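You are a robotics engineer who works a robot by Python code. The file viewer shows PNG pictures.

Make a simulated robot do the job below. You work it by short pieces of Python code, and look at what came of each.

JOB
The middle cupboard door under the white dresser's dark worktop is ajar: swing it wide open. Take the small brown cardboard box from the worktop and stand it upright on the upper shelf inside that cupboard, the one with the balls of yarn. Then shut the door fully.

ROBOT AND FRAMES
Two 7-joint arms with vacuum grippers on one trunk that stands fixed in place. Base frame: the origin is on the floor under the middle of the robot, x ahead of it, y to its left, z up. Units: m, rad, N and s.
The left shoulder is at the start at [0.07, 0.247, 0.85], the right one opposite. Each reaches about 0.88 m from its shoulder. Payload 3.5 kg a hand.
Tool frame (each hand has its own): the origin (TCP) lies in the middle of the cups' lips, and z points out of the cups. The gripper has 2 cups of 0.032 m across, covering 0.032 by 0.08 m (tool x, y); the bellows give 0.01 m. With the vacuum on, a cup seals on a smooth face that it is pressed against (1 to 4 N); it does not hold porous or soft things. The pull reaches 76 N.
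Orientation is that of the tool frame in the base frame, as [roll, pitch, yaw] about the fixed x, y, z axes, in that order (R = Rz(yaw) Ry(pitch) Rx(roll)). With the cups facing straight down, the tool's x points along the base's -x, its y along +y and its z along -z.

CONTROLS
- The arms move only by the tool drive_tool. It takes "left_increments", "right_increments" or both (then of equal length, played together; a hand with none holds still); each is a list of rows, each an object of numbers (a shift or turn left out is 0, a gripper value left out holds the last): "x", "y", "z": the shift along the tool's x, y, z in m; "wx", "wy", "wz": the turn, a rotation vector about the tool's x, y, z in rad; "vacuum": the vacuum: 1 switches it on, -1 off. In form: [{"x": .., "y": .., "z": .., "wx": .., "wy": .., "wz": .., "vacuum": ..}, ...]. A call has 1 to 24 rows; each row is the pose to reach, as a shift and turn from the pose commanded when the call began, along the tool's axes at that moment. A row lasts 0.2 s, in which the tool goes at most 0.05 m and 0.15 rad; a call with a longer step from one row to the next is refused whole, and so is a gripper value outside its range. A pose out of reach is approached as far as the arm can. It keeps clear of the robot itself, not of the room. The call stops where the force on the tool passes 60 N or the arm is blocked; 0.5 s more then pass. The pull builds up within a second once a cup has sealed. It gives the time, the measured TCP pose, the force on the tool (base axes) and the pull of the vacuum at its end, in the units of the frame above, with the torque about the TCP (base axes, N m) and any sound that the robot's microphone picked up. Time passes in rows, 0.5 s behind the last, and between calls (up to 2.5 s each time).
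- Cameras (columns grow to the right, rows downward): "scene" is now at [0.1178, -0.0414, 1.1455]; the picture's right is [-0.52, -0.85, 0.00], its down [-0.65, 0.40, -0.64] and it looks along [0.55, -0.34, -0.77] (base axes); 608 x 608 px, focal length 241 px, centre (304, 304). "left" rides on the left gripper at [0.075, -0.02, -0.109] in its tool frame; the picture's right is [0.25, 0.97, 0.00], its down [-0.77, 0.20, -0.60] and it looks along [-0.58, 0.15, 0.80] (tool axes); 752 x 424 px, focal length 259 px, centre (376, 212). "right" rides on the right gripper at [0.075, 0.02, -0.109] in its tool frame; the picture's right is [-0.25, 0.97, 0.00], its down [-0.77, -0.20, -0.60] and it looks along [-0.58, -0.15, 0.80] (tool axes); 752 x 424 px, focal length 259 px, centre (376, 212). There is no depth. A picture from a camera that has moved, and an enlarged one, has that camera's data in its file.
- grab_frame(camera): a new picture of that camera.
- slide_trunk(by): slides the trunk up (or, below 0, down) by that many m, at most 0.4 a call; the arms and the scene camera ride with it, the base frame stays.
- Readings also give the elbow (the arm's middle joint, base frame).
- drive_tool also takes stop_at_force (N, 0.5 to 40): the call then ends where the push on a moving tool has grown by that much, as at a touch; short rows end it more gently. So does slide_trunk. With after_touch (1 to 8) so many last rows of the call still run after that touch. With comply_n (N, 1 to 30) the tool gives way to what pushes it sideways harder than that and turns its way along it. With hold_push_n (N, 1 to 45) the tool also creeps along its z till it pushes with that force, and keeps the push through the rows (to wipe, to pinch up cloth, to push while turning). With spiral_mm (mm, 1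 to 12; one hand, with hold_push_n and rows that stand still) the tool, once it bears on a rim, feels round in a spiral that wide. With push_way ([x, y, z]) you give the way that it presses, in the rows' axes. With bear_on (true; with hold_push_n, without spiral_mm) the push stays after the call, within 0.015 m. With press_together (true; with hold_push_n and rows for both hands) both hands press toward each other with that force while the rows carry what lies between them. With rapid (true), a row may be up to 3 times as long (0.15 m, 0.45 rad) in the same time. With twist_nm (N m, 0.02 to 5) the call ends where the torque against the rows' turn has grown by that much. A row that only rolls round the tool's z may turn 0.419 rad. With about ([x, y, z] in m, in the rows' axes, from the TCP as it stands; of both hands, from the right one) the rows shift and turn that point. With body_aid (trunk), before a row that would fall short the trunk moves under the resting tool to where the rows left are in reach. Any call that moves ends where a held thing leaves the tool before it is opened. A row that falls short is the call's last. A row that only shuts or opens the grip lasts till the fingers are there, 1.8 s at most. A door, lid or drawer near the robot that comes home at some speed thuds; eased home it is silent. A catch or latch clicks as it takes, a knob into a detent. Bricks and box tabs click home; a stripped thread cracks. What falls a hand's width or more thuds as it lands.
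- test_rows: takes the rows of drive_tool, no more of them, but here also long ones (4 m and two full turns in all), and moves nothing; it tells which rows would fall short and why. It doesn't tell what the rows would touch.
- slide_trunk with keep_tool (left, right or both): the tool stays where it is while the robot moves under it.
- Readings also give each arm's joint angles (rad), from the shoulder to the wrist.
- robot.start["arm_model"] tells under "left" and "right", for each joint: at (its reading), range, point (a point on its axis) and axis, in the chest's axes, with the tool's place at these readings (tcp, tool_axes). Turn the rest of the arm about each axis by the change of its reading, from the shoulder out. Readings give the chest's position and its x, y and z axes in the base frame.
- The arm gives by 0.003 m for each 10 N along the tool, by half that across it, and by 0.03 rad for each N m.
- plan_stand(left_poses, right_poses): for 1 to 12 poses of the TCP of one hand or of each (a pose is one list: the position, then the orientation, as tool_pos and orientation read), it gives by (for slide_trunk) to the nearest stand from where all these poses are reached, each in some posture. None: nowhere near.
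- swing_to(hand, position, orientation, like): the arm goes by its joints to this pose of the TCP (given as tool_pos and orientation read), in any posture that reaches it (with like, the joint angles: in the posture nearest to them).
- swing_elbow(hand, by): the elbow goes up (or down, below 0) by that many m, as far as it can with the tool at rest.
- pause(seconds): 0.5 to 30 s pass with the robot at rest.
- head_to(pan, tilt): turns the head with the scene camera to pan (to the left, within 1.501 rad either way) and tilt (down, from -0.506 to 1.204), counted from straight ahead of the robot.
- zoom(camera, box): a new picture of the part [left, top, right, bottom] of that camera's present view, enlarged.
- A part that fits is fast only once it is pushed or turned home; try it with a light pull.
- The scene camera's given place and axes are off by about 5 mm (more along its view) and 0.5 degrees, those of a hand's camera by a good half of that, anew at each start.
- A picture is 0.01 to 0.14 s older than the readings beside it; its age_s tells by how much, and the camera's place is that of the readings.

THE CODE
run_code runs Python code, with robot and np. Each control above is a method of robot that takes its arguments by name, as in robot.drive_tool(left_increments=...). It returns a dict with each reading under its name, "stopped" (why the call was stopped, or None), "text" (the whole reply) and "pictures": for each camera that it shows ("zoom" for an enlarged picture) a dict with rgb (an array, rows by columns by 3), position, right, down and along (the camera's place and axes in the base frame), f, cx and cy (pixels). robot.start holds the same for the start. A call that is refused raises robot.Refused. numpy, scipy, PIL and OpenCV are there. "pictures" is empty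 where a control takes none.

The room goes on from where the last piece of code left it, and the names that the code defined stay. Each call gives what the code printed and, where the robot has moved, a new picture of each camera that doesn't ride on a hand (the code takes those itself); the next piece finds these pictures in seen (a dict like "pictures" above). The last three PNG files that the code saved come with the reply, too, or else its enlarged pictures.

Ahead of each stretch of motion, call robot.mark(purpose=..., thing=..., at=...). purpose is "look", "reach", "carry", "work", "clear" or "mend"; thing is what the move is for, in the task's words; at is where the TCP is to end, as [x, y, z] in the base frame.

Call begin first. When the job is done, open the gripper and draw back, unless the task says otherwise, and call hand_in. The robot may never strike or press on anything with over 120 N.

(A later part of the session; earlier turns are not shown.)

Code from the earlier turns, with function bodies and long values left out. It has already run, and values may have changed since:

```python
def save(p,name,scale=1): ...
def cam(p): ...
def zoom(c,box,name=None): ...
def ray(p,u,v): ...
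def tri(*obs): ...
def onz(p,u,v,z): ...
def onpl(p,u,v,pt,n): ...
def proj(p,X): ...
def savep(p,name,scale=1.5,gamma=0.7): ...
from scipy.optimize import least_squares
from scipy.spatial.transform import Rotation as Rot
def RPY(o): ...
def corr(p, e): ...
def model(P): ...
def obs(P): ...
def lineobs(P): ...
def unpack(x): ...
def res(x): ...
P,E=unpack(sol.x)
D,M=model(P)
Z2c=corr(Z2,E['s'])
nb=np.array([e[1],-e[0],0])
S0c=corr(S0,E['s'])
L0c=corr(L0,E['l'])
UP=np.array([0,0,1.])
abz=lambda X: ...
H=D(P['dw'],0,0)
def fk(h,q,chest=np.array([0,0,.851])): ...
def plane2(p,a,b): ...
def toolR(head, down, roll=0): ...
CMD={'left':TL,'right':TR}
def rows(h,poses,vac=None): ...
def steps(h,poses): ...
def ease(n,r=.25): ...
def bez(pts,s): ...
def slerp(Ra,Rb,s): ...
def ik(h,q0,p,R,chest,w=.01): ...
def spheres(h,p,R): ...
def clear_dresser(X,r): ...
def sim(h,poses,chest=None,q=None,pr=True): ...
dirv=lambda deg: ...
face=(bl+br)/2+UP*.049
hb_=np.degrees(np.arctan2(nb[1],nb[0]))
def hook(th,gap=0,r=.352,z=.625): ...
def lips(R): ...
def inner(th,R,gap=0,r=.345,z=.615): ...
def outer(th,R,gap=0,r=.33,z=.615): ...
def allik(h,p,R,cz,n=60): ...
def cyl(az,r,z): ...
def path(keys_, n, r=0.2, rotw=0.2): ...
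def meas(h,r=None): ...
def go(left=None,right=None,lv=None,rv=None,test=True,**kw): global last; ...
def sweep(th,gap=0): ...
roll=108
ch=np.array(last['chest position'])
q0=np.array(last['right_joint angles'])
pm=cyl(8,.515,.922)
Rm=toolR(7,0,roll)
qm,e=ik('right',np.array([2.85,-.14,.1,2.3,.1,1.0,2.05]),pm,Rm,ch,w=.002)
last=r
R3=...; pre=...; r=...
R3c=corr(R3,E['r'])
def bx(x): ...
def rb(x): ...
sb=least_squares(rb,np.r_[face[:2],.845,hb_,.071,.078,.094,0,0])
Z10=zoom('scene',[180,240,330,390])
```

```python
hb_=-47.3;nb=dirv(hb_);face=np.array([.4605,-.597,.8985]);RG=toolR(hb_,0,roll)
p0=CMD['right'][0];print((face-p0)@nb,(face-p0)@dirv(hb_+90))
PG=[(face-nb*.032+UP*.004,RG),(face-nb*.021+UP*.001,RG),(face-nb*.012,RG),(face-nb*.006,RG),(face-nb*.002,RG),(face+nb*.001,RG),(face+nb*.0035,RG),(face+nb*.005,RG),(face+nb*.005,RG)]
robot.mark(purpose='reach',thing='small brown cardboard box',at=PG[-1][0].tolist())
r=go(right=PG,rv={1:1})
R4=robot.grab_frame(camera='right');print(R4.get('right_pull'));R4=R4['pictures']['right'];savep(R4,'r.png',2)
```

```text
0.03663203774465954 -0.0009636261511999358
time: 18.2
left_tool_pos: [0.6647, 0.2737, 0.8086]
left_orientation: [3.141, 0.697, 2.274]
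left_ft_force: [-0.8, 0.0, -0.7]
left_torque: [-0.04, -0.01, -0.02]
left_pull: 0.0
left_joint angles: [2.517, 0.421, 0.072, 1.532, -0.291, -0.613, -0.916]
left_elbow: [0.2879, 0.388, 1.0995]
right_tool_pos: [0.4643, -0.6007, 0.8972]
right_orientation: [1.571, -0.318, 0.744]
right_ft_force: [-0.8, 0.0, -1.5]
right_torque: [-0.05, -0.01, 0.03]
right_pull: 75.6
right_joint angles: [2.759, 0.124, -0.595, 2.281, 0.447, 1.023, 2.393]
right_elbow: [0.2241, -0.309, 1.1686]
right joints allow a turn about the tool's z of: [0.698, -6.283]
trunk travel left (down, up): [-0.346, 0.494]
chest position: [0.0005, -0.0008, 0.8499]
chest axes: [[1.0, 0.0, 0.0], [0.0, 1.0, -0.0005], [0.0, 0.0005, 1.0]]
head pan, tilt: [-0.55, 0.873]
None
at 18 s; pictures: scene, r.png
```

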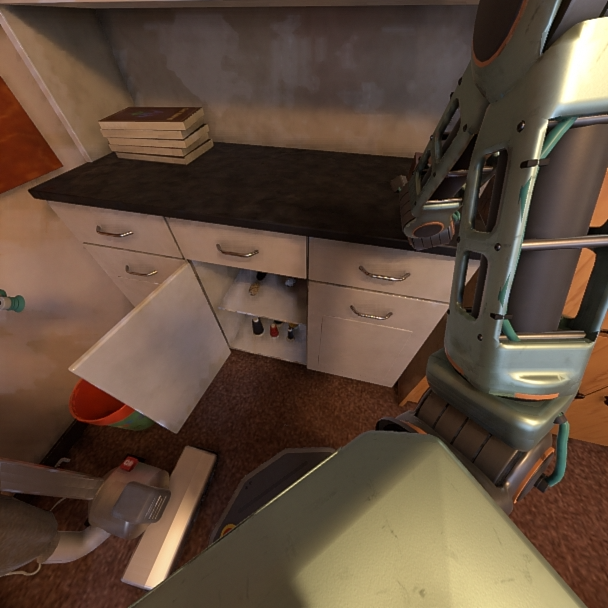

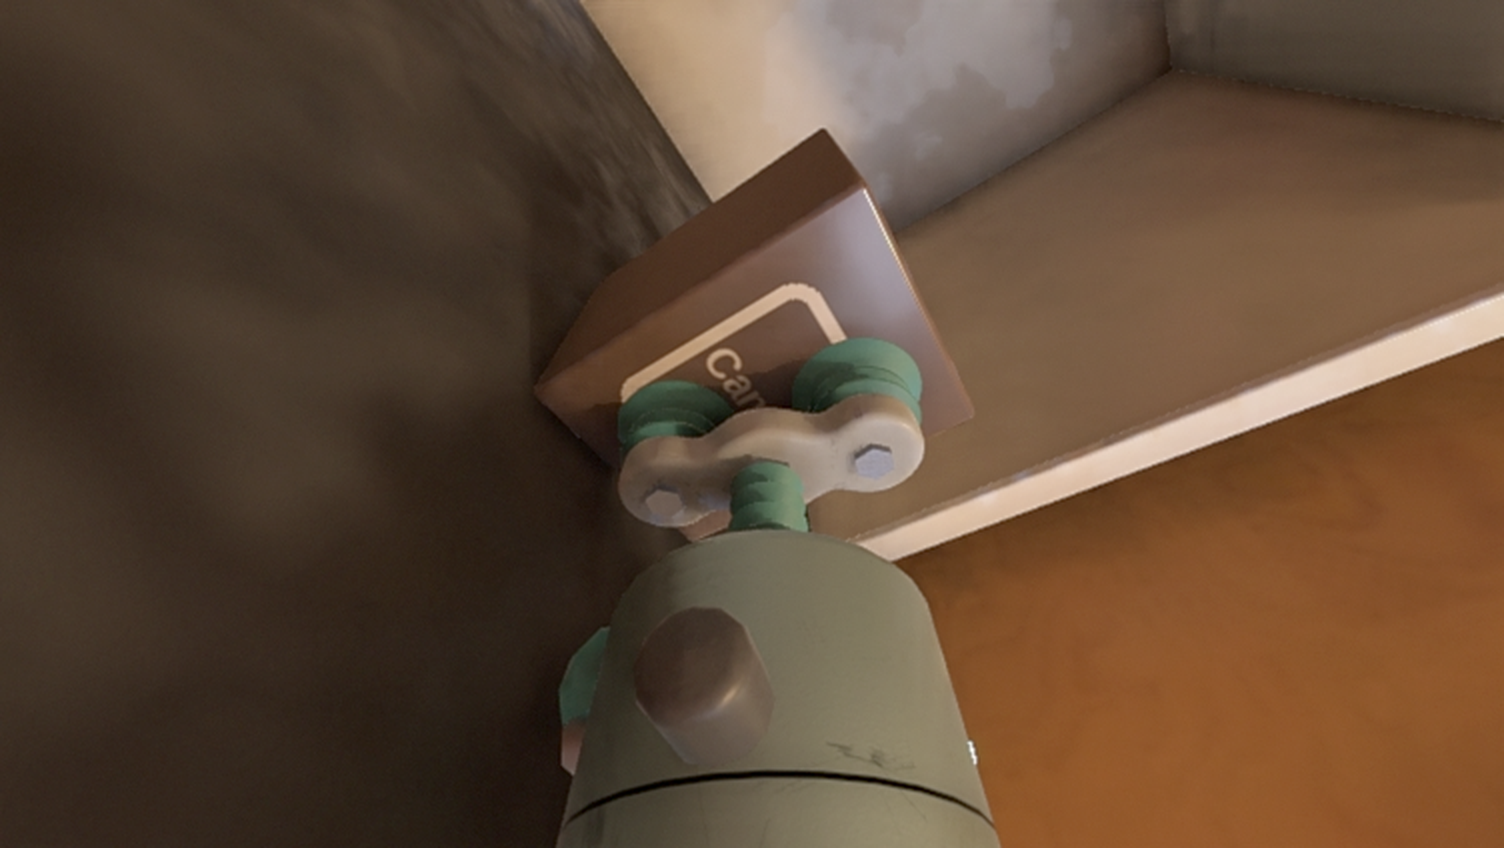

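```python
ob,nb_=plane2(S0c,(50,537),(0,535));print('bag',onpl(L0c,1180/2,190/2,ob,nb_),onpl(L0c,1504/2,365/2,ob,nb_))
print('basket foot',onz(L0c,1248/2,10/2,0),onz(L0c,1250/2,150/2,0))
g=CMD['right'][0]
hov=cyl(17,.512,.875)
P4=path([(g,(hb_,0,roll)),(g+UP*.022-nb*.004,(hb_,0,roll)),(cyl(-25,.52,.932),(-28,0,roll)),(cyl(3,.512,.928),(1,0,roll)),(cyl(13,.512,.915),(10,0,roll)),(hov,(13,0,roll))],22,.25)
def boxpts(p,R):
    n=R[:,2];l=np.cross(UP,n)
    return np.array([p+l*.035*i+n*.077*j+UP*k for i in(1,-1) for j in(0,1) for k in(-.048,.046)])
print(steps('right',P4),[round(min(clear_dresser(x,0) for x in boxpts(*p)),3) for p in P4])
put=D(-.045,.095,.42)
robot.mark(purpose='carry',thing='small brown cardboard box',at=put.tolist())
r=go(right=P4)
R5=robot.grab_frame(camera='right')['pictures']['right'];savep(R5,'r.png',1.5)
L5=robot.grab_frame(camera='left')['pictures']['left'];savep(L5,'l.png',1.5)
pl,Rl=meas('left');no=dirv(135-98.2);dd=dirv(225-98.2)
for X,rad in spheres('left',pl,Rl)+[(x,.055) for x in fk('left',last['left_joint angles'])[2][3:5]]:print(np.round(X,3),'lat %.3f r %.3f'%((X-H)@no,(X-H)@dd),rad)
```

```text
bag [0.4382 0.5861 0.2713] [0.4645 0.5728 0.6181]
basket foot [0.2299 0.7261 0.    ] [0.3675 0.8667 0.    ]
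(np.float64(0.032948235752957085), 0.07337418751822335) [np.float64(0.012), np.float64(0.025), np.float64(0.032), np.float64(0.035), np.float64(0.037), np.float64(0.038), np.float64(0.039), np.float64(0.039), np.float64(0.039), np.float64(0.038), np.float64(0.038), np.float64(0.037), np.float64(0.037), np.float64(0.036), np.float64(0.035), np.float64(0.034), np.float64(0.03), np.float64(0.03), np.float64(0.04), np.float64(0.049), np.float64(0.056), np.float64(0.059)]
time: 23.2
left_tool_pos: [0.6646, 0.2732, 0.809]
left_orientation: [3.141, 0.697, 2.274]
left_ft_force: [-0.1, -0.6, -0.2]
left_torque: [-0.03, -0.02, -0.04]
left_pull: 0.0
left_joint angles: [2.517, 0.421, 0.072, 1.531, -0.291, -0.614, -0.916]
left_elbow: [0.2868, 0.3899, 1.0978]
right_tool_pos: [0.5587, -0.0953, 0.8744]
right_orientation: [1.573, -0.312, 1.799]
right_ft_force: [-0.6, 0.1, -1.5]
right_torque: [-0.03, 0.04, 0.01]
right_pull: 75.8
right_joint angles: [2.716, -0.105, 0.515, 2.349, 0.723, 1.134, 2.431]
right_elbow: [0.2406, -0.193, 1.1649]
right joints allow a turn about the tool's z of: [1.047, -0.873]
trunk travel left (down, up): [-0.346, 0.494]
chest position: [0.0, 0.0003, 0.8501]
chest axes: [[1.0, 0.0, 0.0], [0.0, 1.0, 0.0001], [0.0, -0.0001, 1.0]]
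head pan, tilt: [-0.55, 0.873]
[0.68  0.293 0.815] lat 0.083 r 0.353 0.018
[0.643 0.262 0.815] lat 0.035 r 0.350 0.018
[0.636 0.307 0.863] lat 0.056 r 0.392 0.03
[0.615 0.332 0.901] lat 0.054 r 0.424 0.036
[0.602 0.347 0.924] lat 0.053 r 0.443 0.04
[0.586 0.366 0.955] lat 0.051 r 0.468 0.048
[0.56  0.366 0.85 ] lat 0.031 r 0.484 0.03
[0.286 0.391 1.098] lat -0.174 r 0.667 0.055
[0.519 0.391 0.986] lat 0.013 r 0.528 0.055
at 23 s; pictures: scene, r.png, l.png
```

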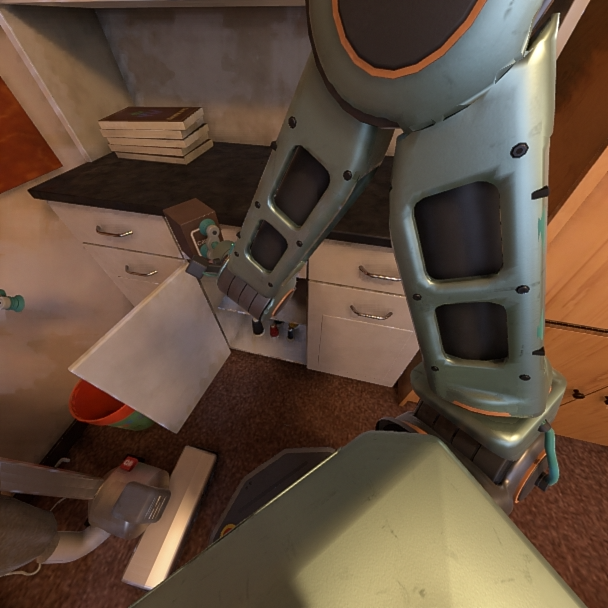

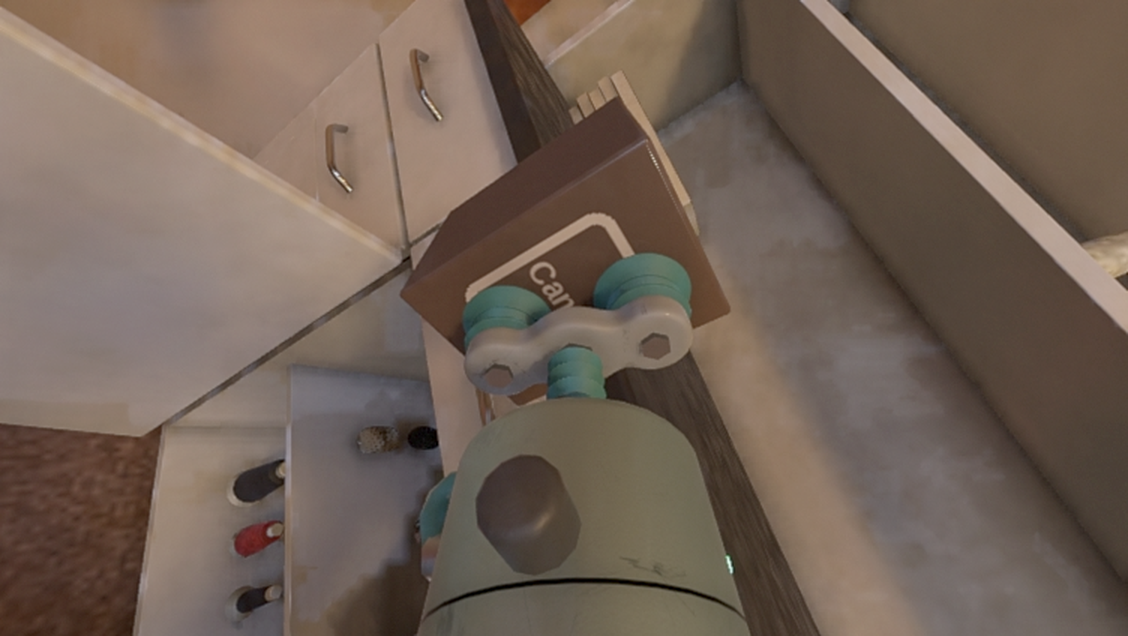

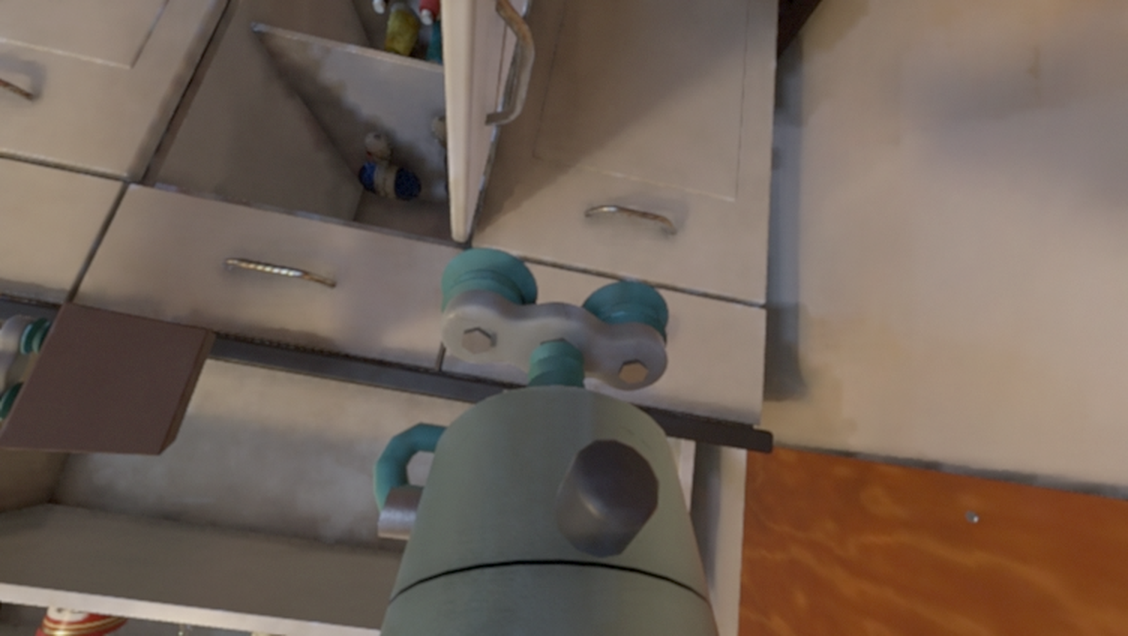

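```python
R5c=corr(R5,E['r']);L5c=corr(L5,E['l']);Z10c=corr(Z10,E['s'])
x,e=tri((Z10c,313/2,543/2),(R5c,291/1.5,366/1.5));print('shelf left front',abz(x),e)
x,e=tri((Z10c,601/2,399/2),(R5c,379/1.5,440/1.5));print('beige',abz(x),e)
print('beige tip',abz(tri((Z10c,580/2,444/2),(R5c,359/1.5,441/1.5))[0]))
oa,na=plane2(R5c,(291/1.5,366/1.5),(291/1.5,630/1.5));print('shelf right front',abz(onpl(L5c,253/1.5,30/1.5,oa,na)),abz(onpl(L5c,440/1.5,68/1.5,oa,na)))
dz=UP*.33
for hd in(-15,-25,-35):
    put=D(-.045,.125,.42)-.038*dirv(hd)
    P5=path([(hov,(13,0,roll)),(put-.14*dirv(-42)+UP*.05+dz,(hd*.3+2,0,roll)),(put-.03*dirv(-42)+UP*.025+dz,(hd+2,0,roll)),(put+UP*.015+dz,(hd,0,roll))],14,.3)
    print(hd,abz(put),steps('right',P5));sim('right',P5[1::2])
    print(robot.test_rows(right_increments=rows('right',P5+[(put+dz-UP*.01,P5[-1][1])]))['text'])
```

```text
shelf left front [0.1936 0.0538 0.3654] [0.0008, 0.0008]
beige [0.0782 0.1768 0.3799] [0.0021, 0.0021]
beige tip [0.0786 0.1449 0.3763]
shelf right front [-0.1888  0.0517  0.3734] [0.0807 0.0609 0.3551]
-15 [-0.064   0.0921  0.42  ] (np.float64(0.02653946410985407), 0.052561321644162017)
[ 0.562 -0.11   0.863] [ 2.67 -0.14  0.49  2.35  0.85  1.16  2.58] err 0.001 elbow [ 0.25 -0.18  1.15] clr 0.106
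[ 0.572 -0.14   0.836] [ 2.54 -0.26  0.42  2.33  1.19  1.16  3.  ] err 0.003 elbow [ 0.29 -0.14  1.12] clr 0.073
[ 0.592 -0.179  0.809] [ 2.35 -0.05  0.5   2.25  1.47  1.19  3.  ] err 0.007 elbow [ 0.34 -0.22  1.08] clr 0.024
[ 0.621 -0.217  0.792] [ 2.27 -0.02  0.43  2.14  1.47  1.18  3.  ] err 0.000 elbow [ 0.36 -0.23  1.06] clr -0.018
[ 0.661 -0.25   0.782] [ 2.27 -0.02  0.31  2.    1.14  1.13  2.74] err 0.001 elbow [ 0.36 -0.23  1.06] clr -0.030
[ 0.693 -0.277  0.771] [ 2.24 -0.03  0.21  1.88  0.94  1.08  2.6 ] err 0.000 elbow [ 0.37 -0.23  1.05] clr -0.036
[ 0.706 -0.289  0.765] [ 2.22 -0.03  0.17  1.82  0.87  1.06  2.56] err 0.000 elbow [ 0.37 -0.23  1.04] clr -0.037
right hand would fall short: row 5, 6, 7 (row 5: joint 5, 7 at its end (1 is at the shoulder); short by 0.017 m and 0.035 rad; another posture of the arm reaches the last pose; with body_aid the robot looks for a place from which the rows are in reach)
-25 [-0.058   0.0893  0.42  ] (np.float64(0.02558787425188684), 0.0768641605514955)
[ 0.563 -0.11   0.862] [ 2.67 -0.15  0.49  2.34  0.87  1.15  2.6 ] err 0.001 elbow [ 0.25 -0.18  1.15] clr 0.105
[ 0.575 -0.139  0.835] [ 2.52 -0.23  0.45  2.31  1.24  1.14  3.  ] err 0.003 elbow [ 0.29 -0.15  1.11] clr 0.072
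[ 0.596 -0.176  0.807] [ 2.35 -0.07  0.51  2.22  1.47  1.12  3.  ] err 0.009 elbow [ 0.34 -0.2   1.08] clr 0.023
[ 0.625 -0.212  0.791] [ 2.27 -0.08  0.45  2.09  1.47  1.04  3.  ] err 0.006 elbow [ 0.36 -0.2   1.06] clr -0.018
[ 0.663 -0.243  0.782] [ 2.2  -0.06  0.42  1.91  1.42  0.96  2.9 ] err 0.000 elbow [ 0.37 -0.21  1.04] clr -0.030
[ 0.695 -0.27   0.771] [ 2.15 -0.03  0.38  1.76  1.3   0.92  2.75] err 0.000 elbow [ 0.38 -0.23  1.02] clr -0.030
[ 0.709 -0.282  0.765] [ 2.13 -0.01  0.35  1.71  1.24  0.92  2.69] err 0.000 elbow [ 0.39 -0.23  1.02] clr -0.036
right hand would fall short: row 5, 6, 7, 8 (row 5: joint 5, 7 at its end (1 is at the shoulder); short by 0.025 m and 0.07 rad; another posture of the arm reaches the last pose; with body_aid the robot looks for a place from which the rows are in reach)
-35 [-0.0516  0.0876  0.42  ] (np.float64(0.02575965038262689), 0.10158769696488024)
[ 0.565 -0.11   0.862] [ 2.66 -0.16  0.5   2.34  0.89  1.14  2.63] err 0.001 elbow [ 0.26 -0.17  1.15] clr 0.105
[ 0.578 -0.138  0.833] [ 2.5  -0.21  0.49  2.29  1.29  1.11  3.  ] err 0.004 elbow [ 0.3  -0.16  1.11] clr 0.070
[ 0.601 -0.174  0.805] [ 2.34 -0.11  0.52  2.18  1.47  1.04  3.  ] err 0.011 elbow [ 0.34 -0.19  1.08] clr 0.021
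[ 0.63  -0.207  0.791] [ 2.27 -0.15  0.46  2.02  1.47  0.89  3.  ] err 0.009 elbow [ 0.36 -0.18  1.06] clr -0.018
[ 0.665 -0.236  0.782] [ 2.18 -0.18  0.4   1.82  1.47  0.73  2.96] err 0.000 elbow [ 0.37 -0.17  1.03] clr -0.024
[ 0.698 -0.264  0.772] [ 2.11 -0.15  0.36  1.63  1.4   0.68  2.83] err 0.000 elbow [ 0.39 -0.18  1.01] clr -0.030
[ 0.712 -0.277  0.765] [ 2.08 -0.13  0.33  1.57  1.36  0.68  2.77] err 0.000 elbow [ 0.39 -0.19  1.  ] clr -0.036
right hand would fall short: row 5, 6, 7, 8, 9 (row 5: joint 5, 7 at its end (1 is at the shoulder); short by 0.025 m and 0.087 rad; another posture of the arm reaches the last pose; with body_aid the robot looks for a place from which the rows are in reach)
at 23 s; pictures: scene
```

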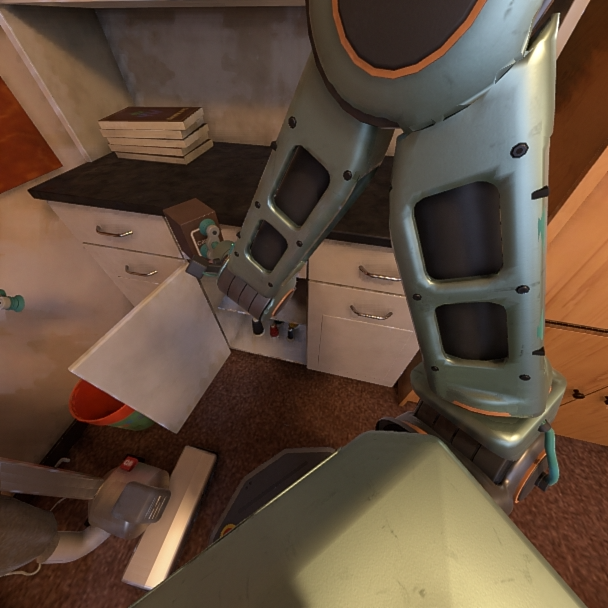

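```python
hd=-18;put=D(-.04,.13,.416)-.038*dirv(hd);print(put,abz(put))
def wayin(p0,dz):
    return path([(p0,(13,0,roll)),(put-.15*dirv(-50)+UP*.07+dz,(7,0,roll)),(put-.06*dirv(-50)+UP*.035+dz,(-4,0,roll)),(put+UP*.018+dz,(hd,0,roll))],14,.3)
dz=UP*.335
P5=wayin(hov,dz);sim('right',P5[1::2])
t=robot.test_rows(right_increments=rows('right',P5+[(put+dz-UP*.01,P5[-1][1])]))['text'];print(t)
if 'every row' in t:
    robot.mark(purpose='carry',thing='small brown cardboard box',at=put.tolist())
    r=robot.slide_trunk(by=-.335);last=r;print(r['text'])
    for h in CMD: CMD[h]=(CMD[h][0]-dz,CMD[h][1]);print(meas(h)[0]-CMD[h][0])
    R6=robot.grab_frame(camera='right')['pictures']['right'];savep(R6,'r.png',2)
    L6=robot.grab_frame(camera='left')['pictures']['left'];savep(L6,'l.png',1.5)
```

```text
[ 0.7139 -0.2868  0.416 ] [-0.0573  0.0961  0.416 ]
[ 0.57  -0.11   0.865] [ 2.68 -0.08  0.45  2.33  0.62  1.17  2.33] err 0.001 elbow [ 0.25 -0.2   1.16] clr 0.102
[ 0.593 -0.14   0.842] [ 2.63 -0.14  0.28  2.29  0.4   1.22  2.25] err 0.002 elbow [ 0.27 -0.19  1.14] clr 0.059
[ 0.622 -0.178  0.817] [ 2.53 -0.18  0.12  2.2   0.28  1.24  2.23] err 0.001 elbow [ 0.3  -0.18  1.12] clr 0.010
[ 0.654 -0.215  0.798] [ 2.43 -0.1   0.11  2.1   0.37  1.22  2.24] err 0.000 elbow [ 0.33 -0.21  1.1 ] clr -0.018
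[ 0.684 -0.251  0.782] [2.32 0.03 0.2  1.97 0.6  1.17 2.28] err 0.001 elbow [ 0.35 -0.25  1.07] clr -0.030
[ 0.705 -0.277  0.772] [2.23 0.1  0.31 1.83 0.87 1.11 2.38] err 0.001 elbow [ 0.37 -0.27  1.04] clr -0.036
[ 0.714 -0.287  0.769] [2.18 0.11 0.35 1.77 0.98 1.07 2.42] err 0.000 elbow [ 0.38 -0.27  1.03] clr -0.038
every row is in reach
time: 27.6
left_tool_pos: [0.6645, 0.2752, 0.4746]
left_orientation: [3.141, 0.697, 2.274]
left_ft_force: [-0.2, -0.3, -0.7]
left_torque: [0.02, 0.01, 0.02]
left_pull: 0.1
left_joint angles: [2.517, 0.424, 0.079, 1.531, -0.281, -0.616, -0.922]
left_elbow: [0.2831, 0.389, 0.762]
right_tool_pos: [0.5587, -0.0959, 0.5409]
right_orientation: [1.573, -0.312, 1.799]
right_ft_force: [-0.2, 0.3, -1.4]
right_torque: [-0.03, 0.06, 0.0]
right_pull: 75.3
right_joint angles: [2.716, -0.105, 0.517, 2.349, 0.723, 1.133, 2.431]
right_elbow: [0.2414, -0.1943, 0.8246]
trunk travel left (down, up): [-0.011, 0.829]
chest position: [0.0005, 0.0015, 0.5154]
chest axes: [[1.0, 0.0, -0.0001], [0.0, 1.0, 0.0001], [0.0001, -0.0001, 1.0]]
head pan, tilt: [-0.55, 0.873]
[-0.0005  0.0002 -0.0004]
[-0.0016  0.0017  0.0009]
at 28 s; pictures: scene, r.png, l.png
```

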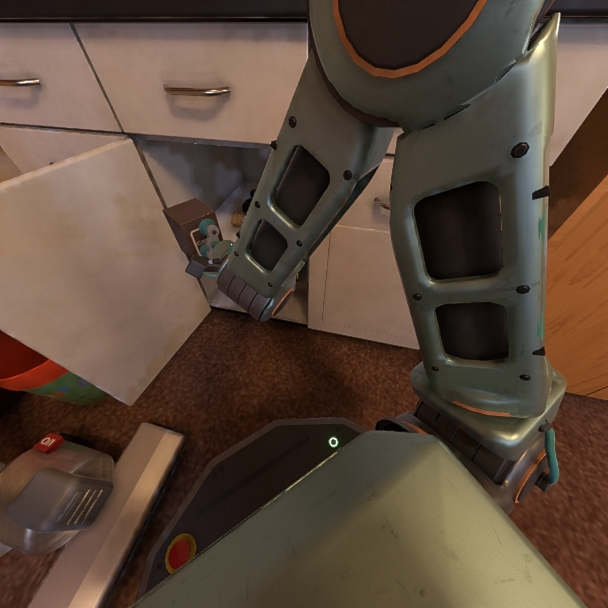

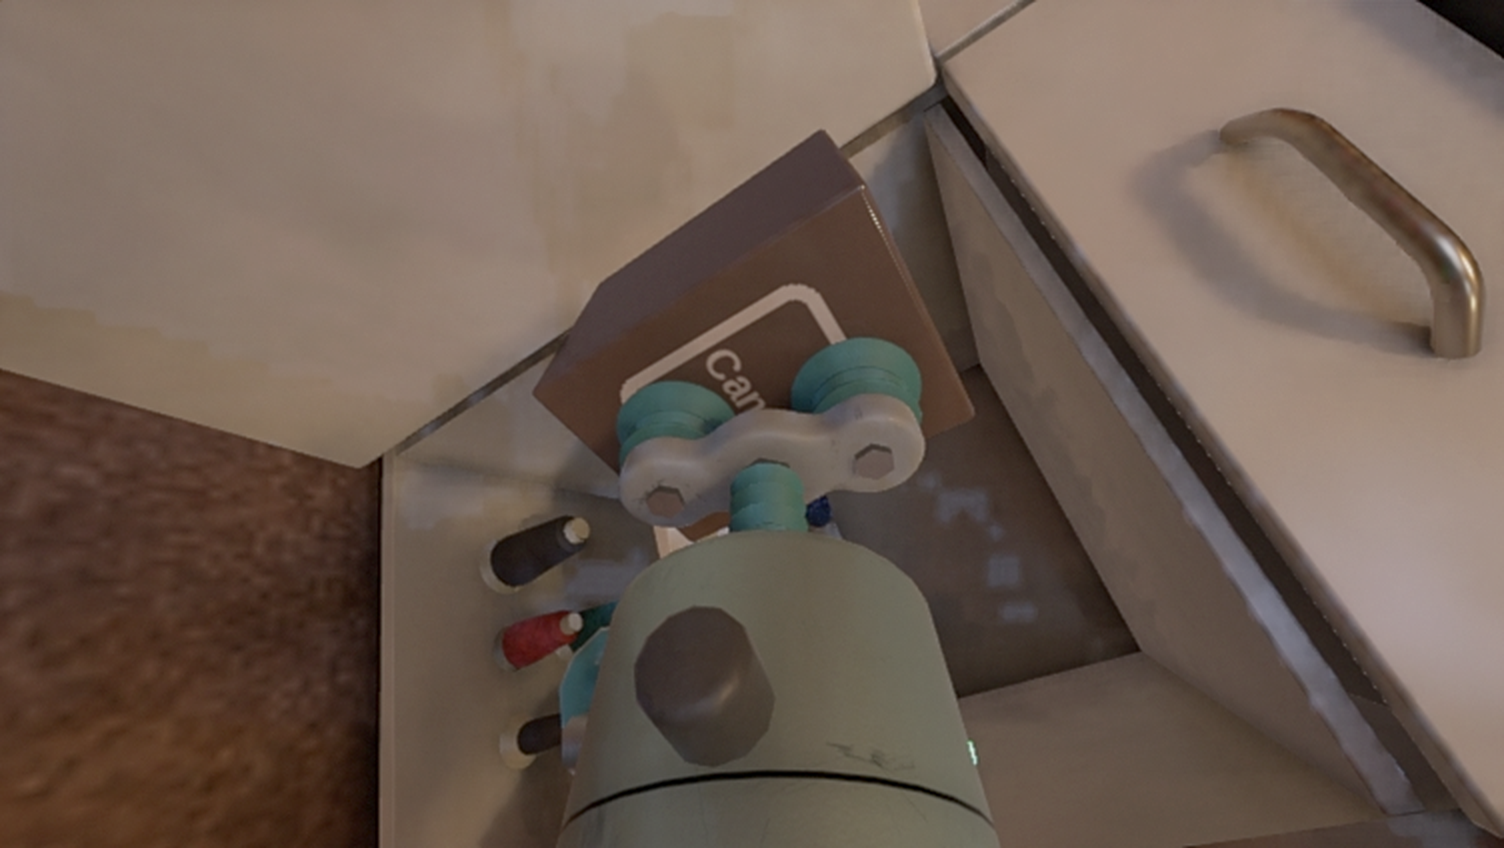

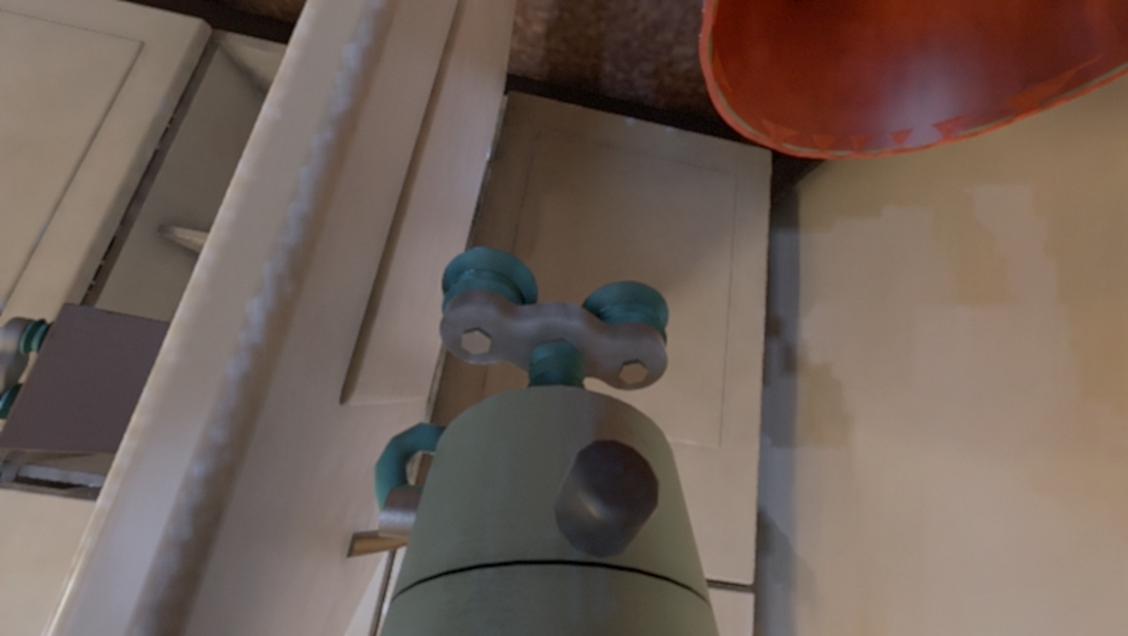

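```python
L6c=corr(L6,E['l']);R6c=corr(R6,E['r'])
x,e=tri((L6c,160/1.5,233/1.5),(L5c,253/1.5,30/1.5));print('shelf right corner top',abz(x),e)
print(abz(onpl(R6c,668/2,540/2,oa,na)))
P5=wayin(CMD['right'][0],UP*0)
robot.mark(purpose='carry',thing='small brown cardboard box',at=put.tolist())
r=go(right=P5)
R7=robot.grab_frame(camera='right')['pictures']['right'];savep(R7,'r.png',2)
Z11=zoom('scene',[160,130,360,330]);savep(Z11,'z1.png',1.5)
```

```text
shelf right corner top [-0.1933  0.0572  0.3687] [0.0005, 0.0005]
[0.0091 0.0542 0.3673]
time: 30.9
left_tool_pos: [0.6644, 0.2739, 0.4731]
left_orientation: [3.141, 0.697, 2.274]
left_ft_force: [0.0, 0.4, -0.1]
left_torque: [0.0, 0.0, 0.01]
left_pull: 0.1
left_joint angles: [2.515, 0.424, 0.079, 1.531, -0.281, -0.614, -0.923]
left_elbow: [0.2855, 0.3935, 0.7625]
right_tool_pos: [0.7119, -0.2846, 0.4327]
right_orientation: [1.576, -0.312, 1.252]
right_ft_force: [-0.7, -0.1, -2.0]
right_torque: [-0.01, 0.06, -0.02]
right_pull: 75.5
right_joint angles: [2.122, 0.309, 0.583, 1.777, 1.002, 1.182, 2.162]
right_elbow: [0.3795, -0.3381, 0.6757]
right joints allow a turn about the tool's z of: [4.189, -2.094]
trunk travel left (down, up): [-0.011, 0.829]
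chest position: [0.0007, 0.0015, 0.5152]
chest axes: [[1.0, 0.0, -0.0004], [0.0, 1.0, 0.0], [0.0004, 0.0, 1.0]]
head pan, tilt: [-0.55, 0.873]
at 31 s; pictures: scene, r.png, z1.png
```

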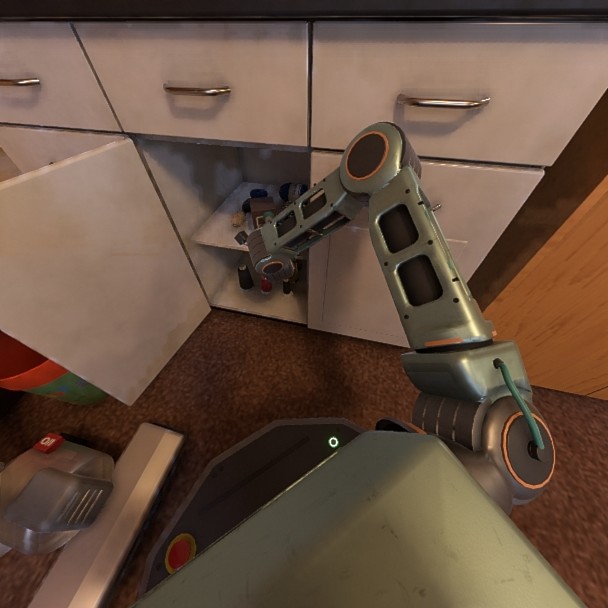

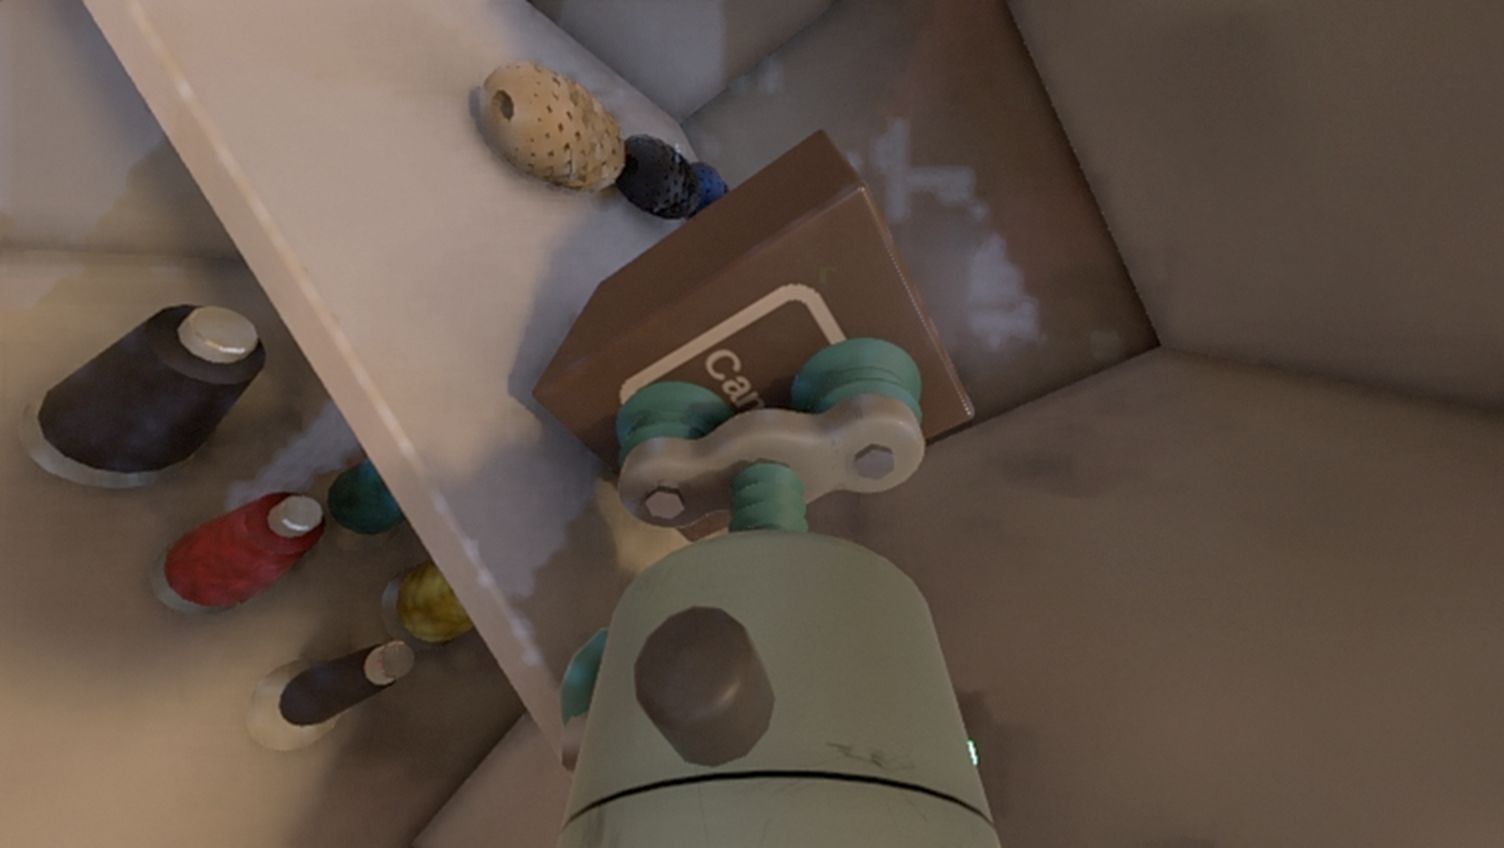

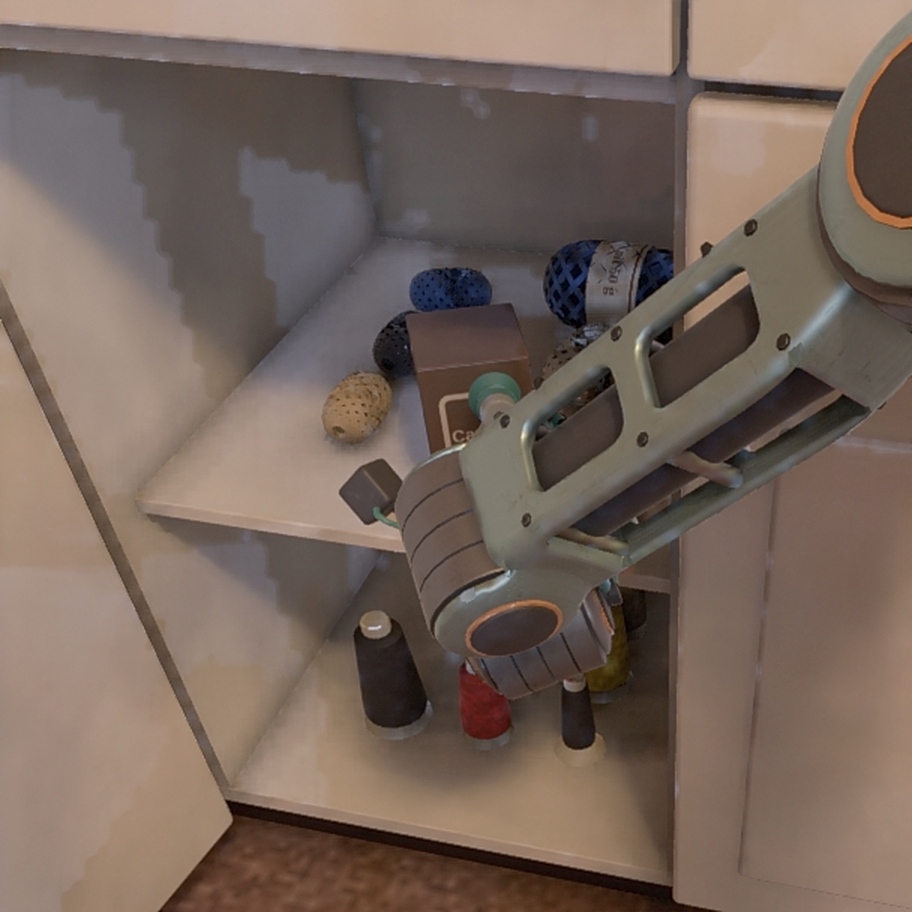

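```python
p0,Rp=CMD['right']
PD=[(np.r_[put[:2],z],Rp) for z in(.429,.424,.421,.419,.4175,.416,.4145,.413,.4115,.410,.4085,.407)]
r=go(right=PD,stop_at_force=3)
R8=robot.grab_frame(camera='right')['pictures']['right'];savep(R8,'r.png',2)
print(abz(np.array(r['right_elbow'])))
```

```text
time: 32.5
left_tool_pos: [0.6642, 0.274, 0.4731]
left_orientation: [3.141, 0.697, 2.274]
left_ft_force: [0.9, -1.0, -0.4]
left_torque: [-0.01, -0.01, -0.02]
left_pull: 0.0
left_joint angles: [2.515, 0.424, 0.079, 1.531, -0.281, -0.614, -0.923]
left_elbow: [0.2855, 0.3935, 0.7625]
right_tool_pos: [0.7116, -0.2849, 0.4195]
right_orientation: [1.567, -0.316, 1.255]
right_ft_force: [-0.9, 0.8, -0.2]
right_torque: [0.02, -0.07, -0.01]
right_pull: 75.3
right_joint angles: [2.087, 0.307, 0.583, 1.763, 1.0, 1.211, 2.171]
right_elbow: [0.3842, -0.3405, 0.6645]
right joints allow a turn about the tool's z of: [4.189, -2.094]
trunk travel left (down, up): [-0.012, 0.828]
chest position: [0.0005, 0.0016, 0.5152]
chest axes: [[1.0, 0.0, -0.0001], [0.0, 1.0, -0.0001], [0.0001, 0.0001, 1.0]]
head pan, tilt: [-0.55, 0.873]
stopped in row 6 (right hand): the force on the tool changed by as much as was asked; the commanded pose now lies on the row's line, as far along as the tool got
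[-0.3284 -0.0989  0.6645]
at 32 s; pictures: scene, r.png
```

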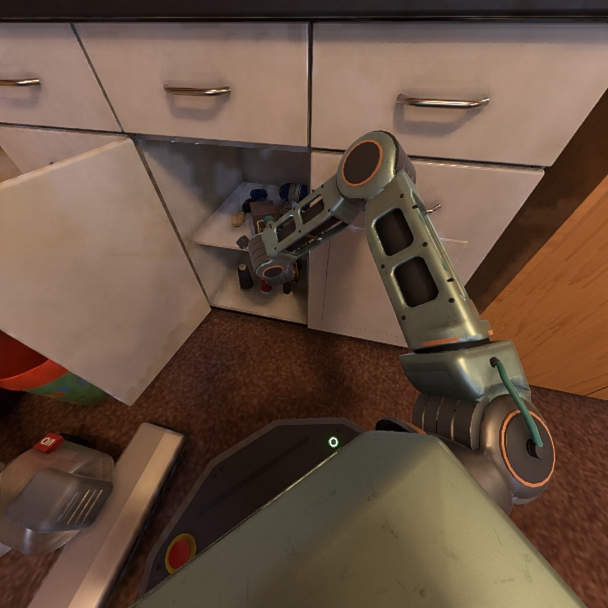

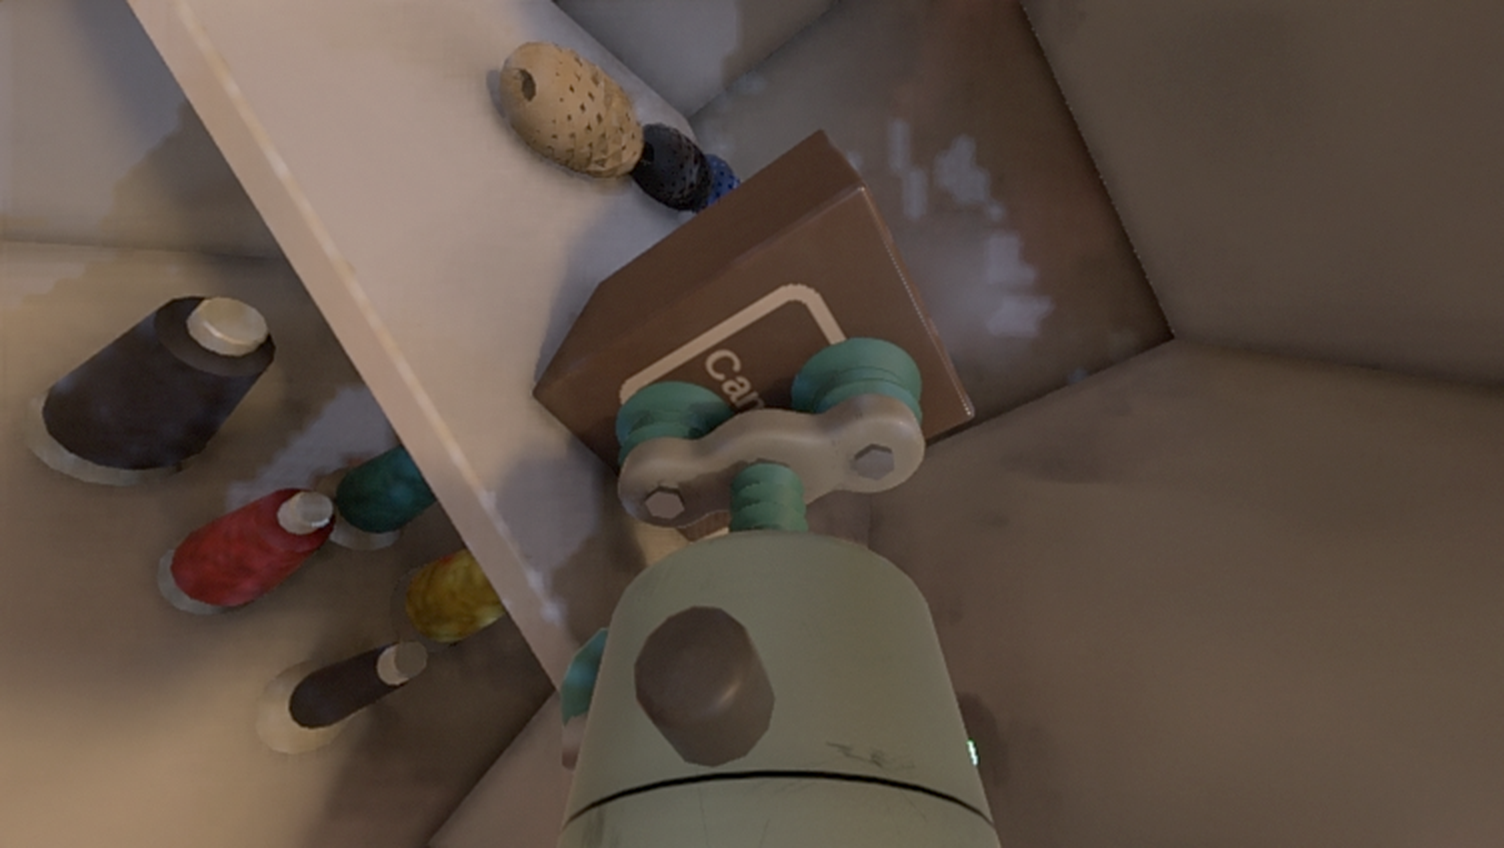

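```python
p0=CMD['right'][0];CMD['right']=(np.r_[put[:2],p0[2]],Rp);p0=CMD['right'][0]
park=np.array([.405,-.29,.345])
P6=path([(p0,(hd,0,roll)),(p0-.035*dirv(-25)+UP*.003,(-14,0,roll)),(np.array([.60,-.235,.425]),(-3,12,roll-12)),(np.array([.50,-.245,.39]),(-3,45,roll-35)),(park,(-7,76,roll-50))],20,.22)
print(steps('right',P6));q=sim('right',P6)
print(robot.test_rows(right_increments=rows('right',P6))['text'])
for p,R in P6[::2]:print([np.round(abz(X),2).tolist() for X,_ in spheres('right',p,R)][::2])
```

```text
(np.float64(0.02380783506886357), 0.12439918948330861)
[ 0.708 -0.284  0.42 ] [2.1  0.31 0.56 1.79 0.97 1.22 2.17] err 0.000 elbow [ 0.38 -0.34  0.67] clr -0.036
[ 0.697 -0.279  0.421] [2.12 0.32 0.57 1.84 0.99 1.24 2.18] err 0.000 elbow [ 0.38 -0.34  0.67] clr -0.036
[ 0.68  -0.271  0.423] [2.13 0.35 0.59 1.91 1.03 1.29 2.2 ] err 0.000 elbow [ 0.37 -0.35  0.67] clr -0.030
[ 0.659 -0.26   0.424] [2.17 0.35 0.58 2.01 1.02 1.3  2.2 ] err 0.000 elbow [ 0.37 -0.35  0.69] clr -0.030
[ 0.638 -0.248  0.424] [2.25 0.3  0.5  2.11 0.93 1.26 2.15] err 0.001 elbow [ 0.36 -0.34  0.71] clr -0.025
[ 0.619 -0.239  0.425] [2.35 0.25 0.41 2.2  0.76 1.2  2.03] err 0.001 elbow [ 0.34 -0.32  0.74] clr -0.018
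[ 0.598 -0.235  0.425] [2.42 0.25 0.39 2.27 0.69 1.13 1.91] err 0.001 elbow [ 0.32 -0.32  0.76] clr -0.018
[ 0.578 -0.236  0.423] [2.48 0.26 0.39 2.33 0.68 1.03 1.83] err 0.000 elbow [ 0.31 -0.33  0.77] clr -0.017
[ 0.56  -0.237  0.417] [2.53 0.28 0.4  2.37 0.66 0.93 1.73] err 0.000 elbow [ 0.29 -0.33  0.78] clr -0.006
[ 0.544 -0.238  0.411] [2.57 0.31 0.4  2.4  0.64 0.81 1.62] err 0.000 elbow [ 0.28 -0.34  0.79] clr 0.004
[ 0.528 -0.241  0.403] [2.61 0.34 0.4  2.42 0.62 0.69 1.52] err 0.000 elbow [ 0.27 -0.35  0.79] clr 0.013
[ 0.512 -0.243  0.395] [2.64 0.37 0.4  2.43 0.61 0.56 1.43] err 0.000 elbow [ 0.26 -0.36  0.8 ] clr 0.022
[ 0.495 -0.246  0.388] [2.66 0.39 0.4  2.45 0.61 0.45 1.35] err 0.000 elbow [ 0.25 -0.37  0.8 ] clr 0.031
[ 0.477 -0.251  0.38 ] [2.69 0.41 0.39 2.46 0.61 0.33 1.28] err 0.000 elbow [ 0.24 -0.38  0.8 ] clr 0.040
[ 0.46  -0.258  0.372] [2.71 0.44 0.38 2.46 0.61 0.23 1.21] err 0.000 elbow [ 0.23 -0.39  0.8 ] clr 0.046
[ 0.443 -0.267  0.364] [2.72 0.47 0.35 2.46 0.61 0.13 1.14] err 0.000 elbow [ 0.23 -0.4   0.8 ] clr 0.052
[ 0.427 -0.276  0.357] [2.73 0.49 0.33 2.46 0.61 0.04 1.08] err 0.000 elbow [ 0.23 -0.4   0.8 ] clr 0.056
[ 0.416 -0.283  0.351] [ 2.73  0.51  0.31  2.46  0.61 -0.02  1.04] err 0.000 elbow [ 0.22 -0.41  0.79] clr 0.058
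[ 0.409 -0.288  0.347] [ 2.73  0.52  0.29  2.46  0.62 -0.05  1.01] err 0.000 elbow [ 0.22 -0.41  0.79] clr 0.060
[ 0.405 -0.29   0.345] [ 2.73  0.53  0.29  2.45  0.62 -0.07  1.  ] err 0.000 elbow [ 0.22 -0.42  0.79] clr 0.061
every row is in reach
[[-0.07, 0.09, 0.44], [-0.09, 0.03, 0.42], [-0.13, -0.04, 0.42], [-0.05, -0.05, 0.46]]
[[-0.08, 0.06, 0.45], [-0.11, 0.0, 0.42], [-0.15, -0.07, 0.42], [-0.07, -0.08, 0.47]]
[[-0.09, 0.01, 0.45], [-0.13, -0.04, 0.43], [-0.18, -0.1, 0.44], [-0.1, -0.12, 0.47]]
[[-0.11, -0.02, 0.45], [-0.15, -0.07, 0.44], [-0.2, -0.13, 0.46], [-0.12, -0.16, 0.48]]
[[-0.13, -0.05, 0.44], [-0.17, -0.1, 0.44], [-0.22, -0.15, 0.48], [-0.14, -0.18, 0.48]]
[[-0.15, -0.07, 0.43], [-0.19, -0.11, 0.44], [-0.24, -0.16, 0.49], [-0.16, -0.19, 0.48]]
[[-0.17, -0.08, 0.41], [-0.22, -0.12, 0.44], [-0.25, -0.16, 0.5], [-0.18, -0.21, 0.47]]
[[-0.2, -0.1, 0.39], [-0.24, -0.13, 0.43], [-0.27, -0.16, 0.5], [-0.21, -0.21, 0.47]]
[[-0.23, -0.11, 0.37], [-0.27, -0.13, 0.42], [-0.29, -0.16, 0.5], [-0.23, -0.21, 0.46]]
[[-0.25, -0.11, 0.36], [-0.29, -0.13, 0.41], [-0.3, -0.15, 0.49], [-0.25, -0.21, 0.46]]
at 32 s; pictures: scene
```

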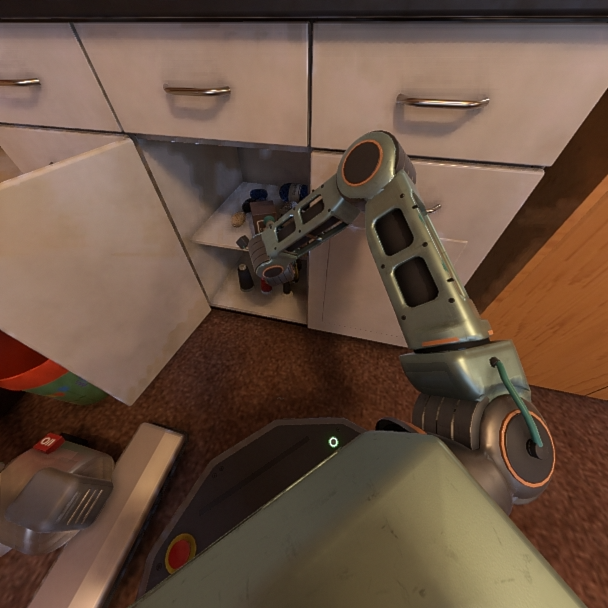

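```python
robot.mark(purpose='clear',thing='small brown cardboard box',at=park.tolist())
r=go(right=[CMD['right']]*2,rv={0:-1})
if r['right_pull']<2:
    r=go(right=P6)
    Z12=zoom('scene',[160,130,360,330]);savep(Z12,'z1.png',2)
    S3=robot.grab_frame(camera='scene')['pictures']['scene']
    L7=robot.grab_frame(camera='left')['pictures']['left'];savep(L7,'l.png',1.5)
```

```text
time: 33.2
left_tool_pos: [0.6643, 0.2739, 0.4732]
left_orientation: [3.141, 0.697, 2.274]
left_ft_force: [-0.2, 0.0, 0.9]
left_mean force: [0.18, 0.04, 0.06]
left_torque: [0.0, 0.01, 0.0]
left_pull: 0.1
left_joint angles: [2.515, 0.424, 0.079, 1.531, -0.281, -0.614, -0.923]
left_elbow: [0.2855, 0.3935, 0.7625]
right_tool_pos: [0.7117, -0.285, 0.4193]
right_orientation: [1.567, -0.315, 1.254]
right_ft_force: [0.1, -0.6, -0.5]
right_mean force: [0.23, -0.07, 0.17]
right_torque: [0.01, 0.03, -0.01]
right_pull: 0.2
right_joint angles: [2.087, 0.307, 0.583, 1.763, 1.0, 1.213, 2.171]
right_elbow: [0.3842, -0.3405, 0.6645]
right joints allow a turn about the tool's z of: [4.189, -2.094]
trunk travel left (down, up): [-0.012, 0.828]
chest position: [0.0006, 0.0015, 0.5152]
chest axes: [[1.0, 0.0, -0.0002], [0.0, 1.0, 0.0], [0.0002, 0.0, 1.0]]
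head pan, tilt: [-0.55, 0.873]
time: 37.5
left_tool_pos: [0.6643, 0.2739, 0.4731]
left_orientation: [3.141, 0.697, 2.274]
left_ft_force: [0.5, -0.3, -0.6]
left_torque: [-0.02, -0.01, 0.0]
left_pull: 0.0
left_joint angles: [2.515, 0.424, 0.079, 1.532, -0.281, -0.614, -0.923]
left_elbow: [0.2855, 0.3935, 0.7625]
right_tool_pos: [0.4042, -0.2899, 0.3476]
right_orientation: [2.93, 0.129, 1.995]
right_ft_force: [-0.3, 0.1, 0.1]
right_torque: [-0.02, 0.0, 0.03]
right_pull: 0.2
right_joint angles: [2.761, 0.436, 0.215, 2.457, 0.508, -0.075, 1.011]
right_elbow: [0.2198, -0.3917, 0.8103]
right joints allow a turn about the tool's z of: [1.92, -4.014]
trunk travel left (down, up): [-0.012, 0.828]
chest position: [0.0006, 0.0014, 0.5153]
chest axes: [[1.0, 0.0, -0.0002], [0.0, 1.0, 0.0001], [0.0002, -0.0001, 1.0]]
head pan, tilt: [-0.55, 0.873]
at 38 s; pictures: scene, z1.png, l.png
```

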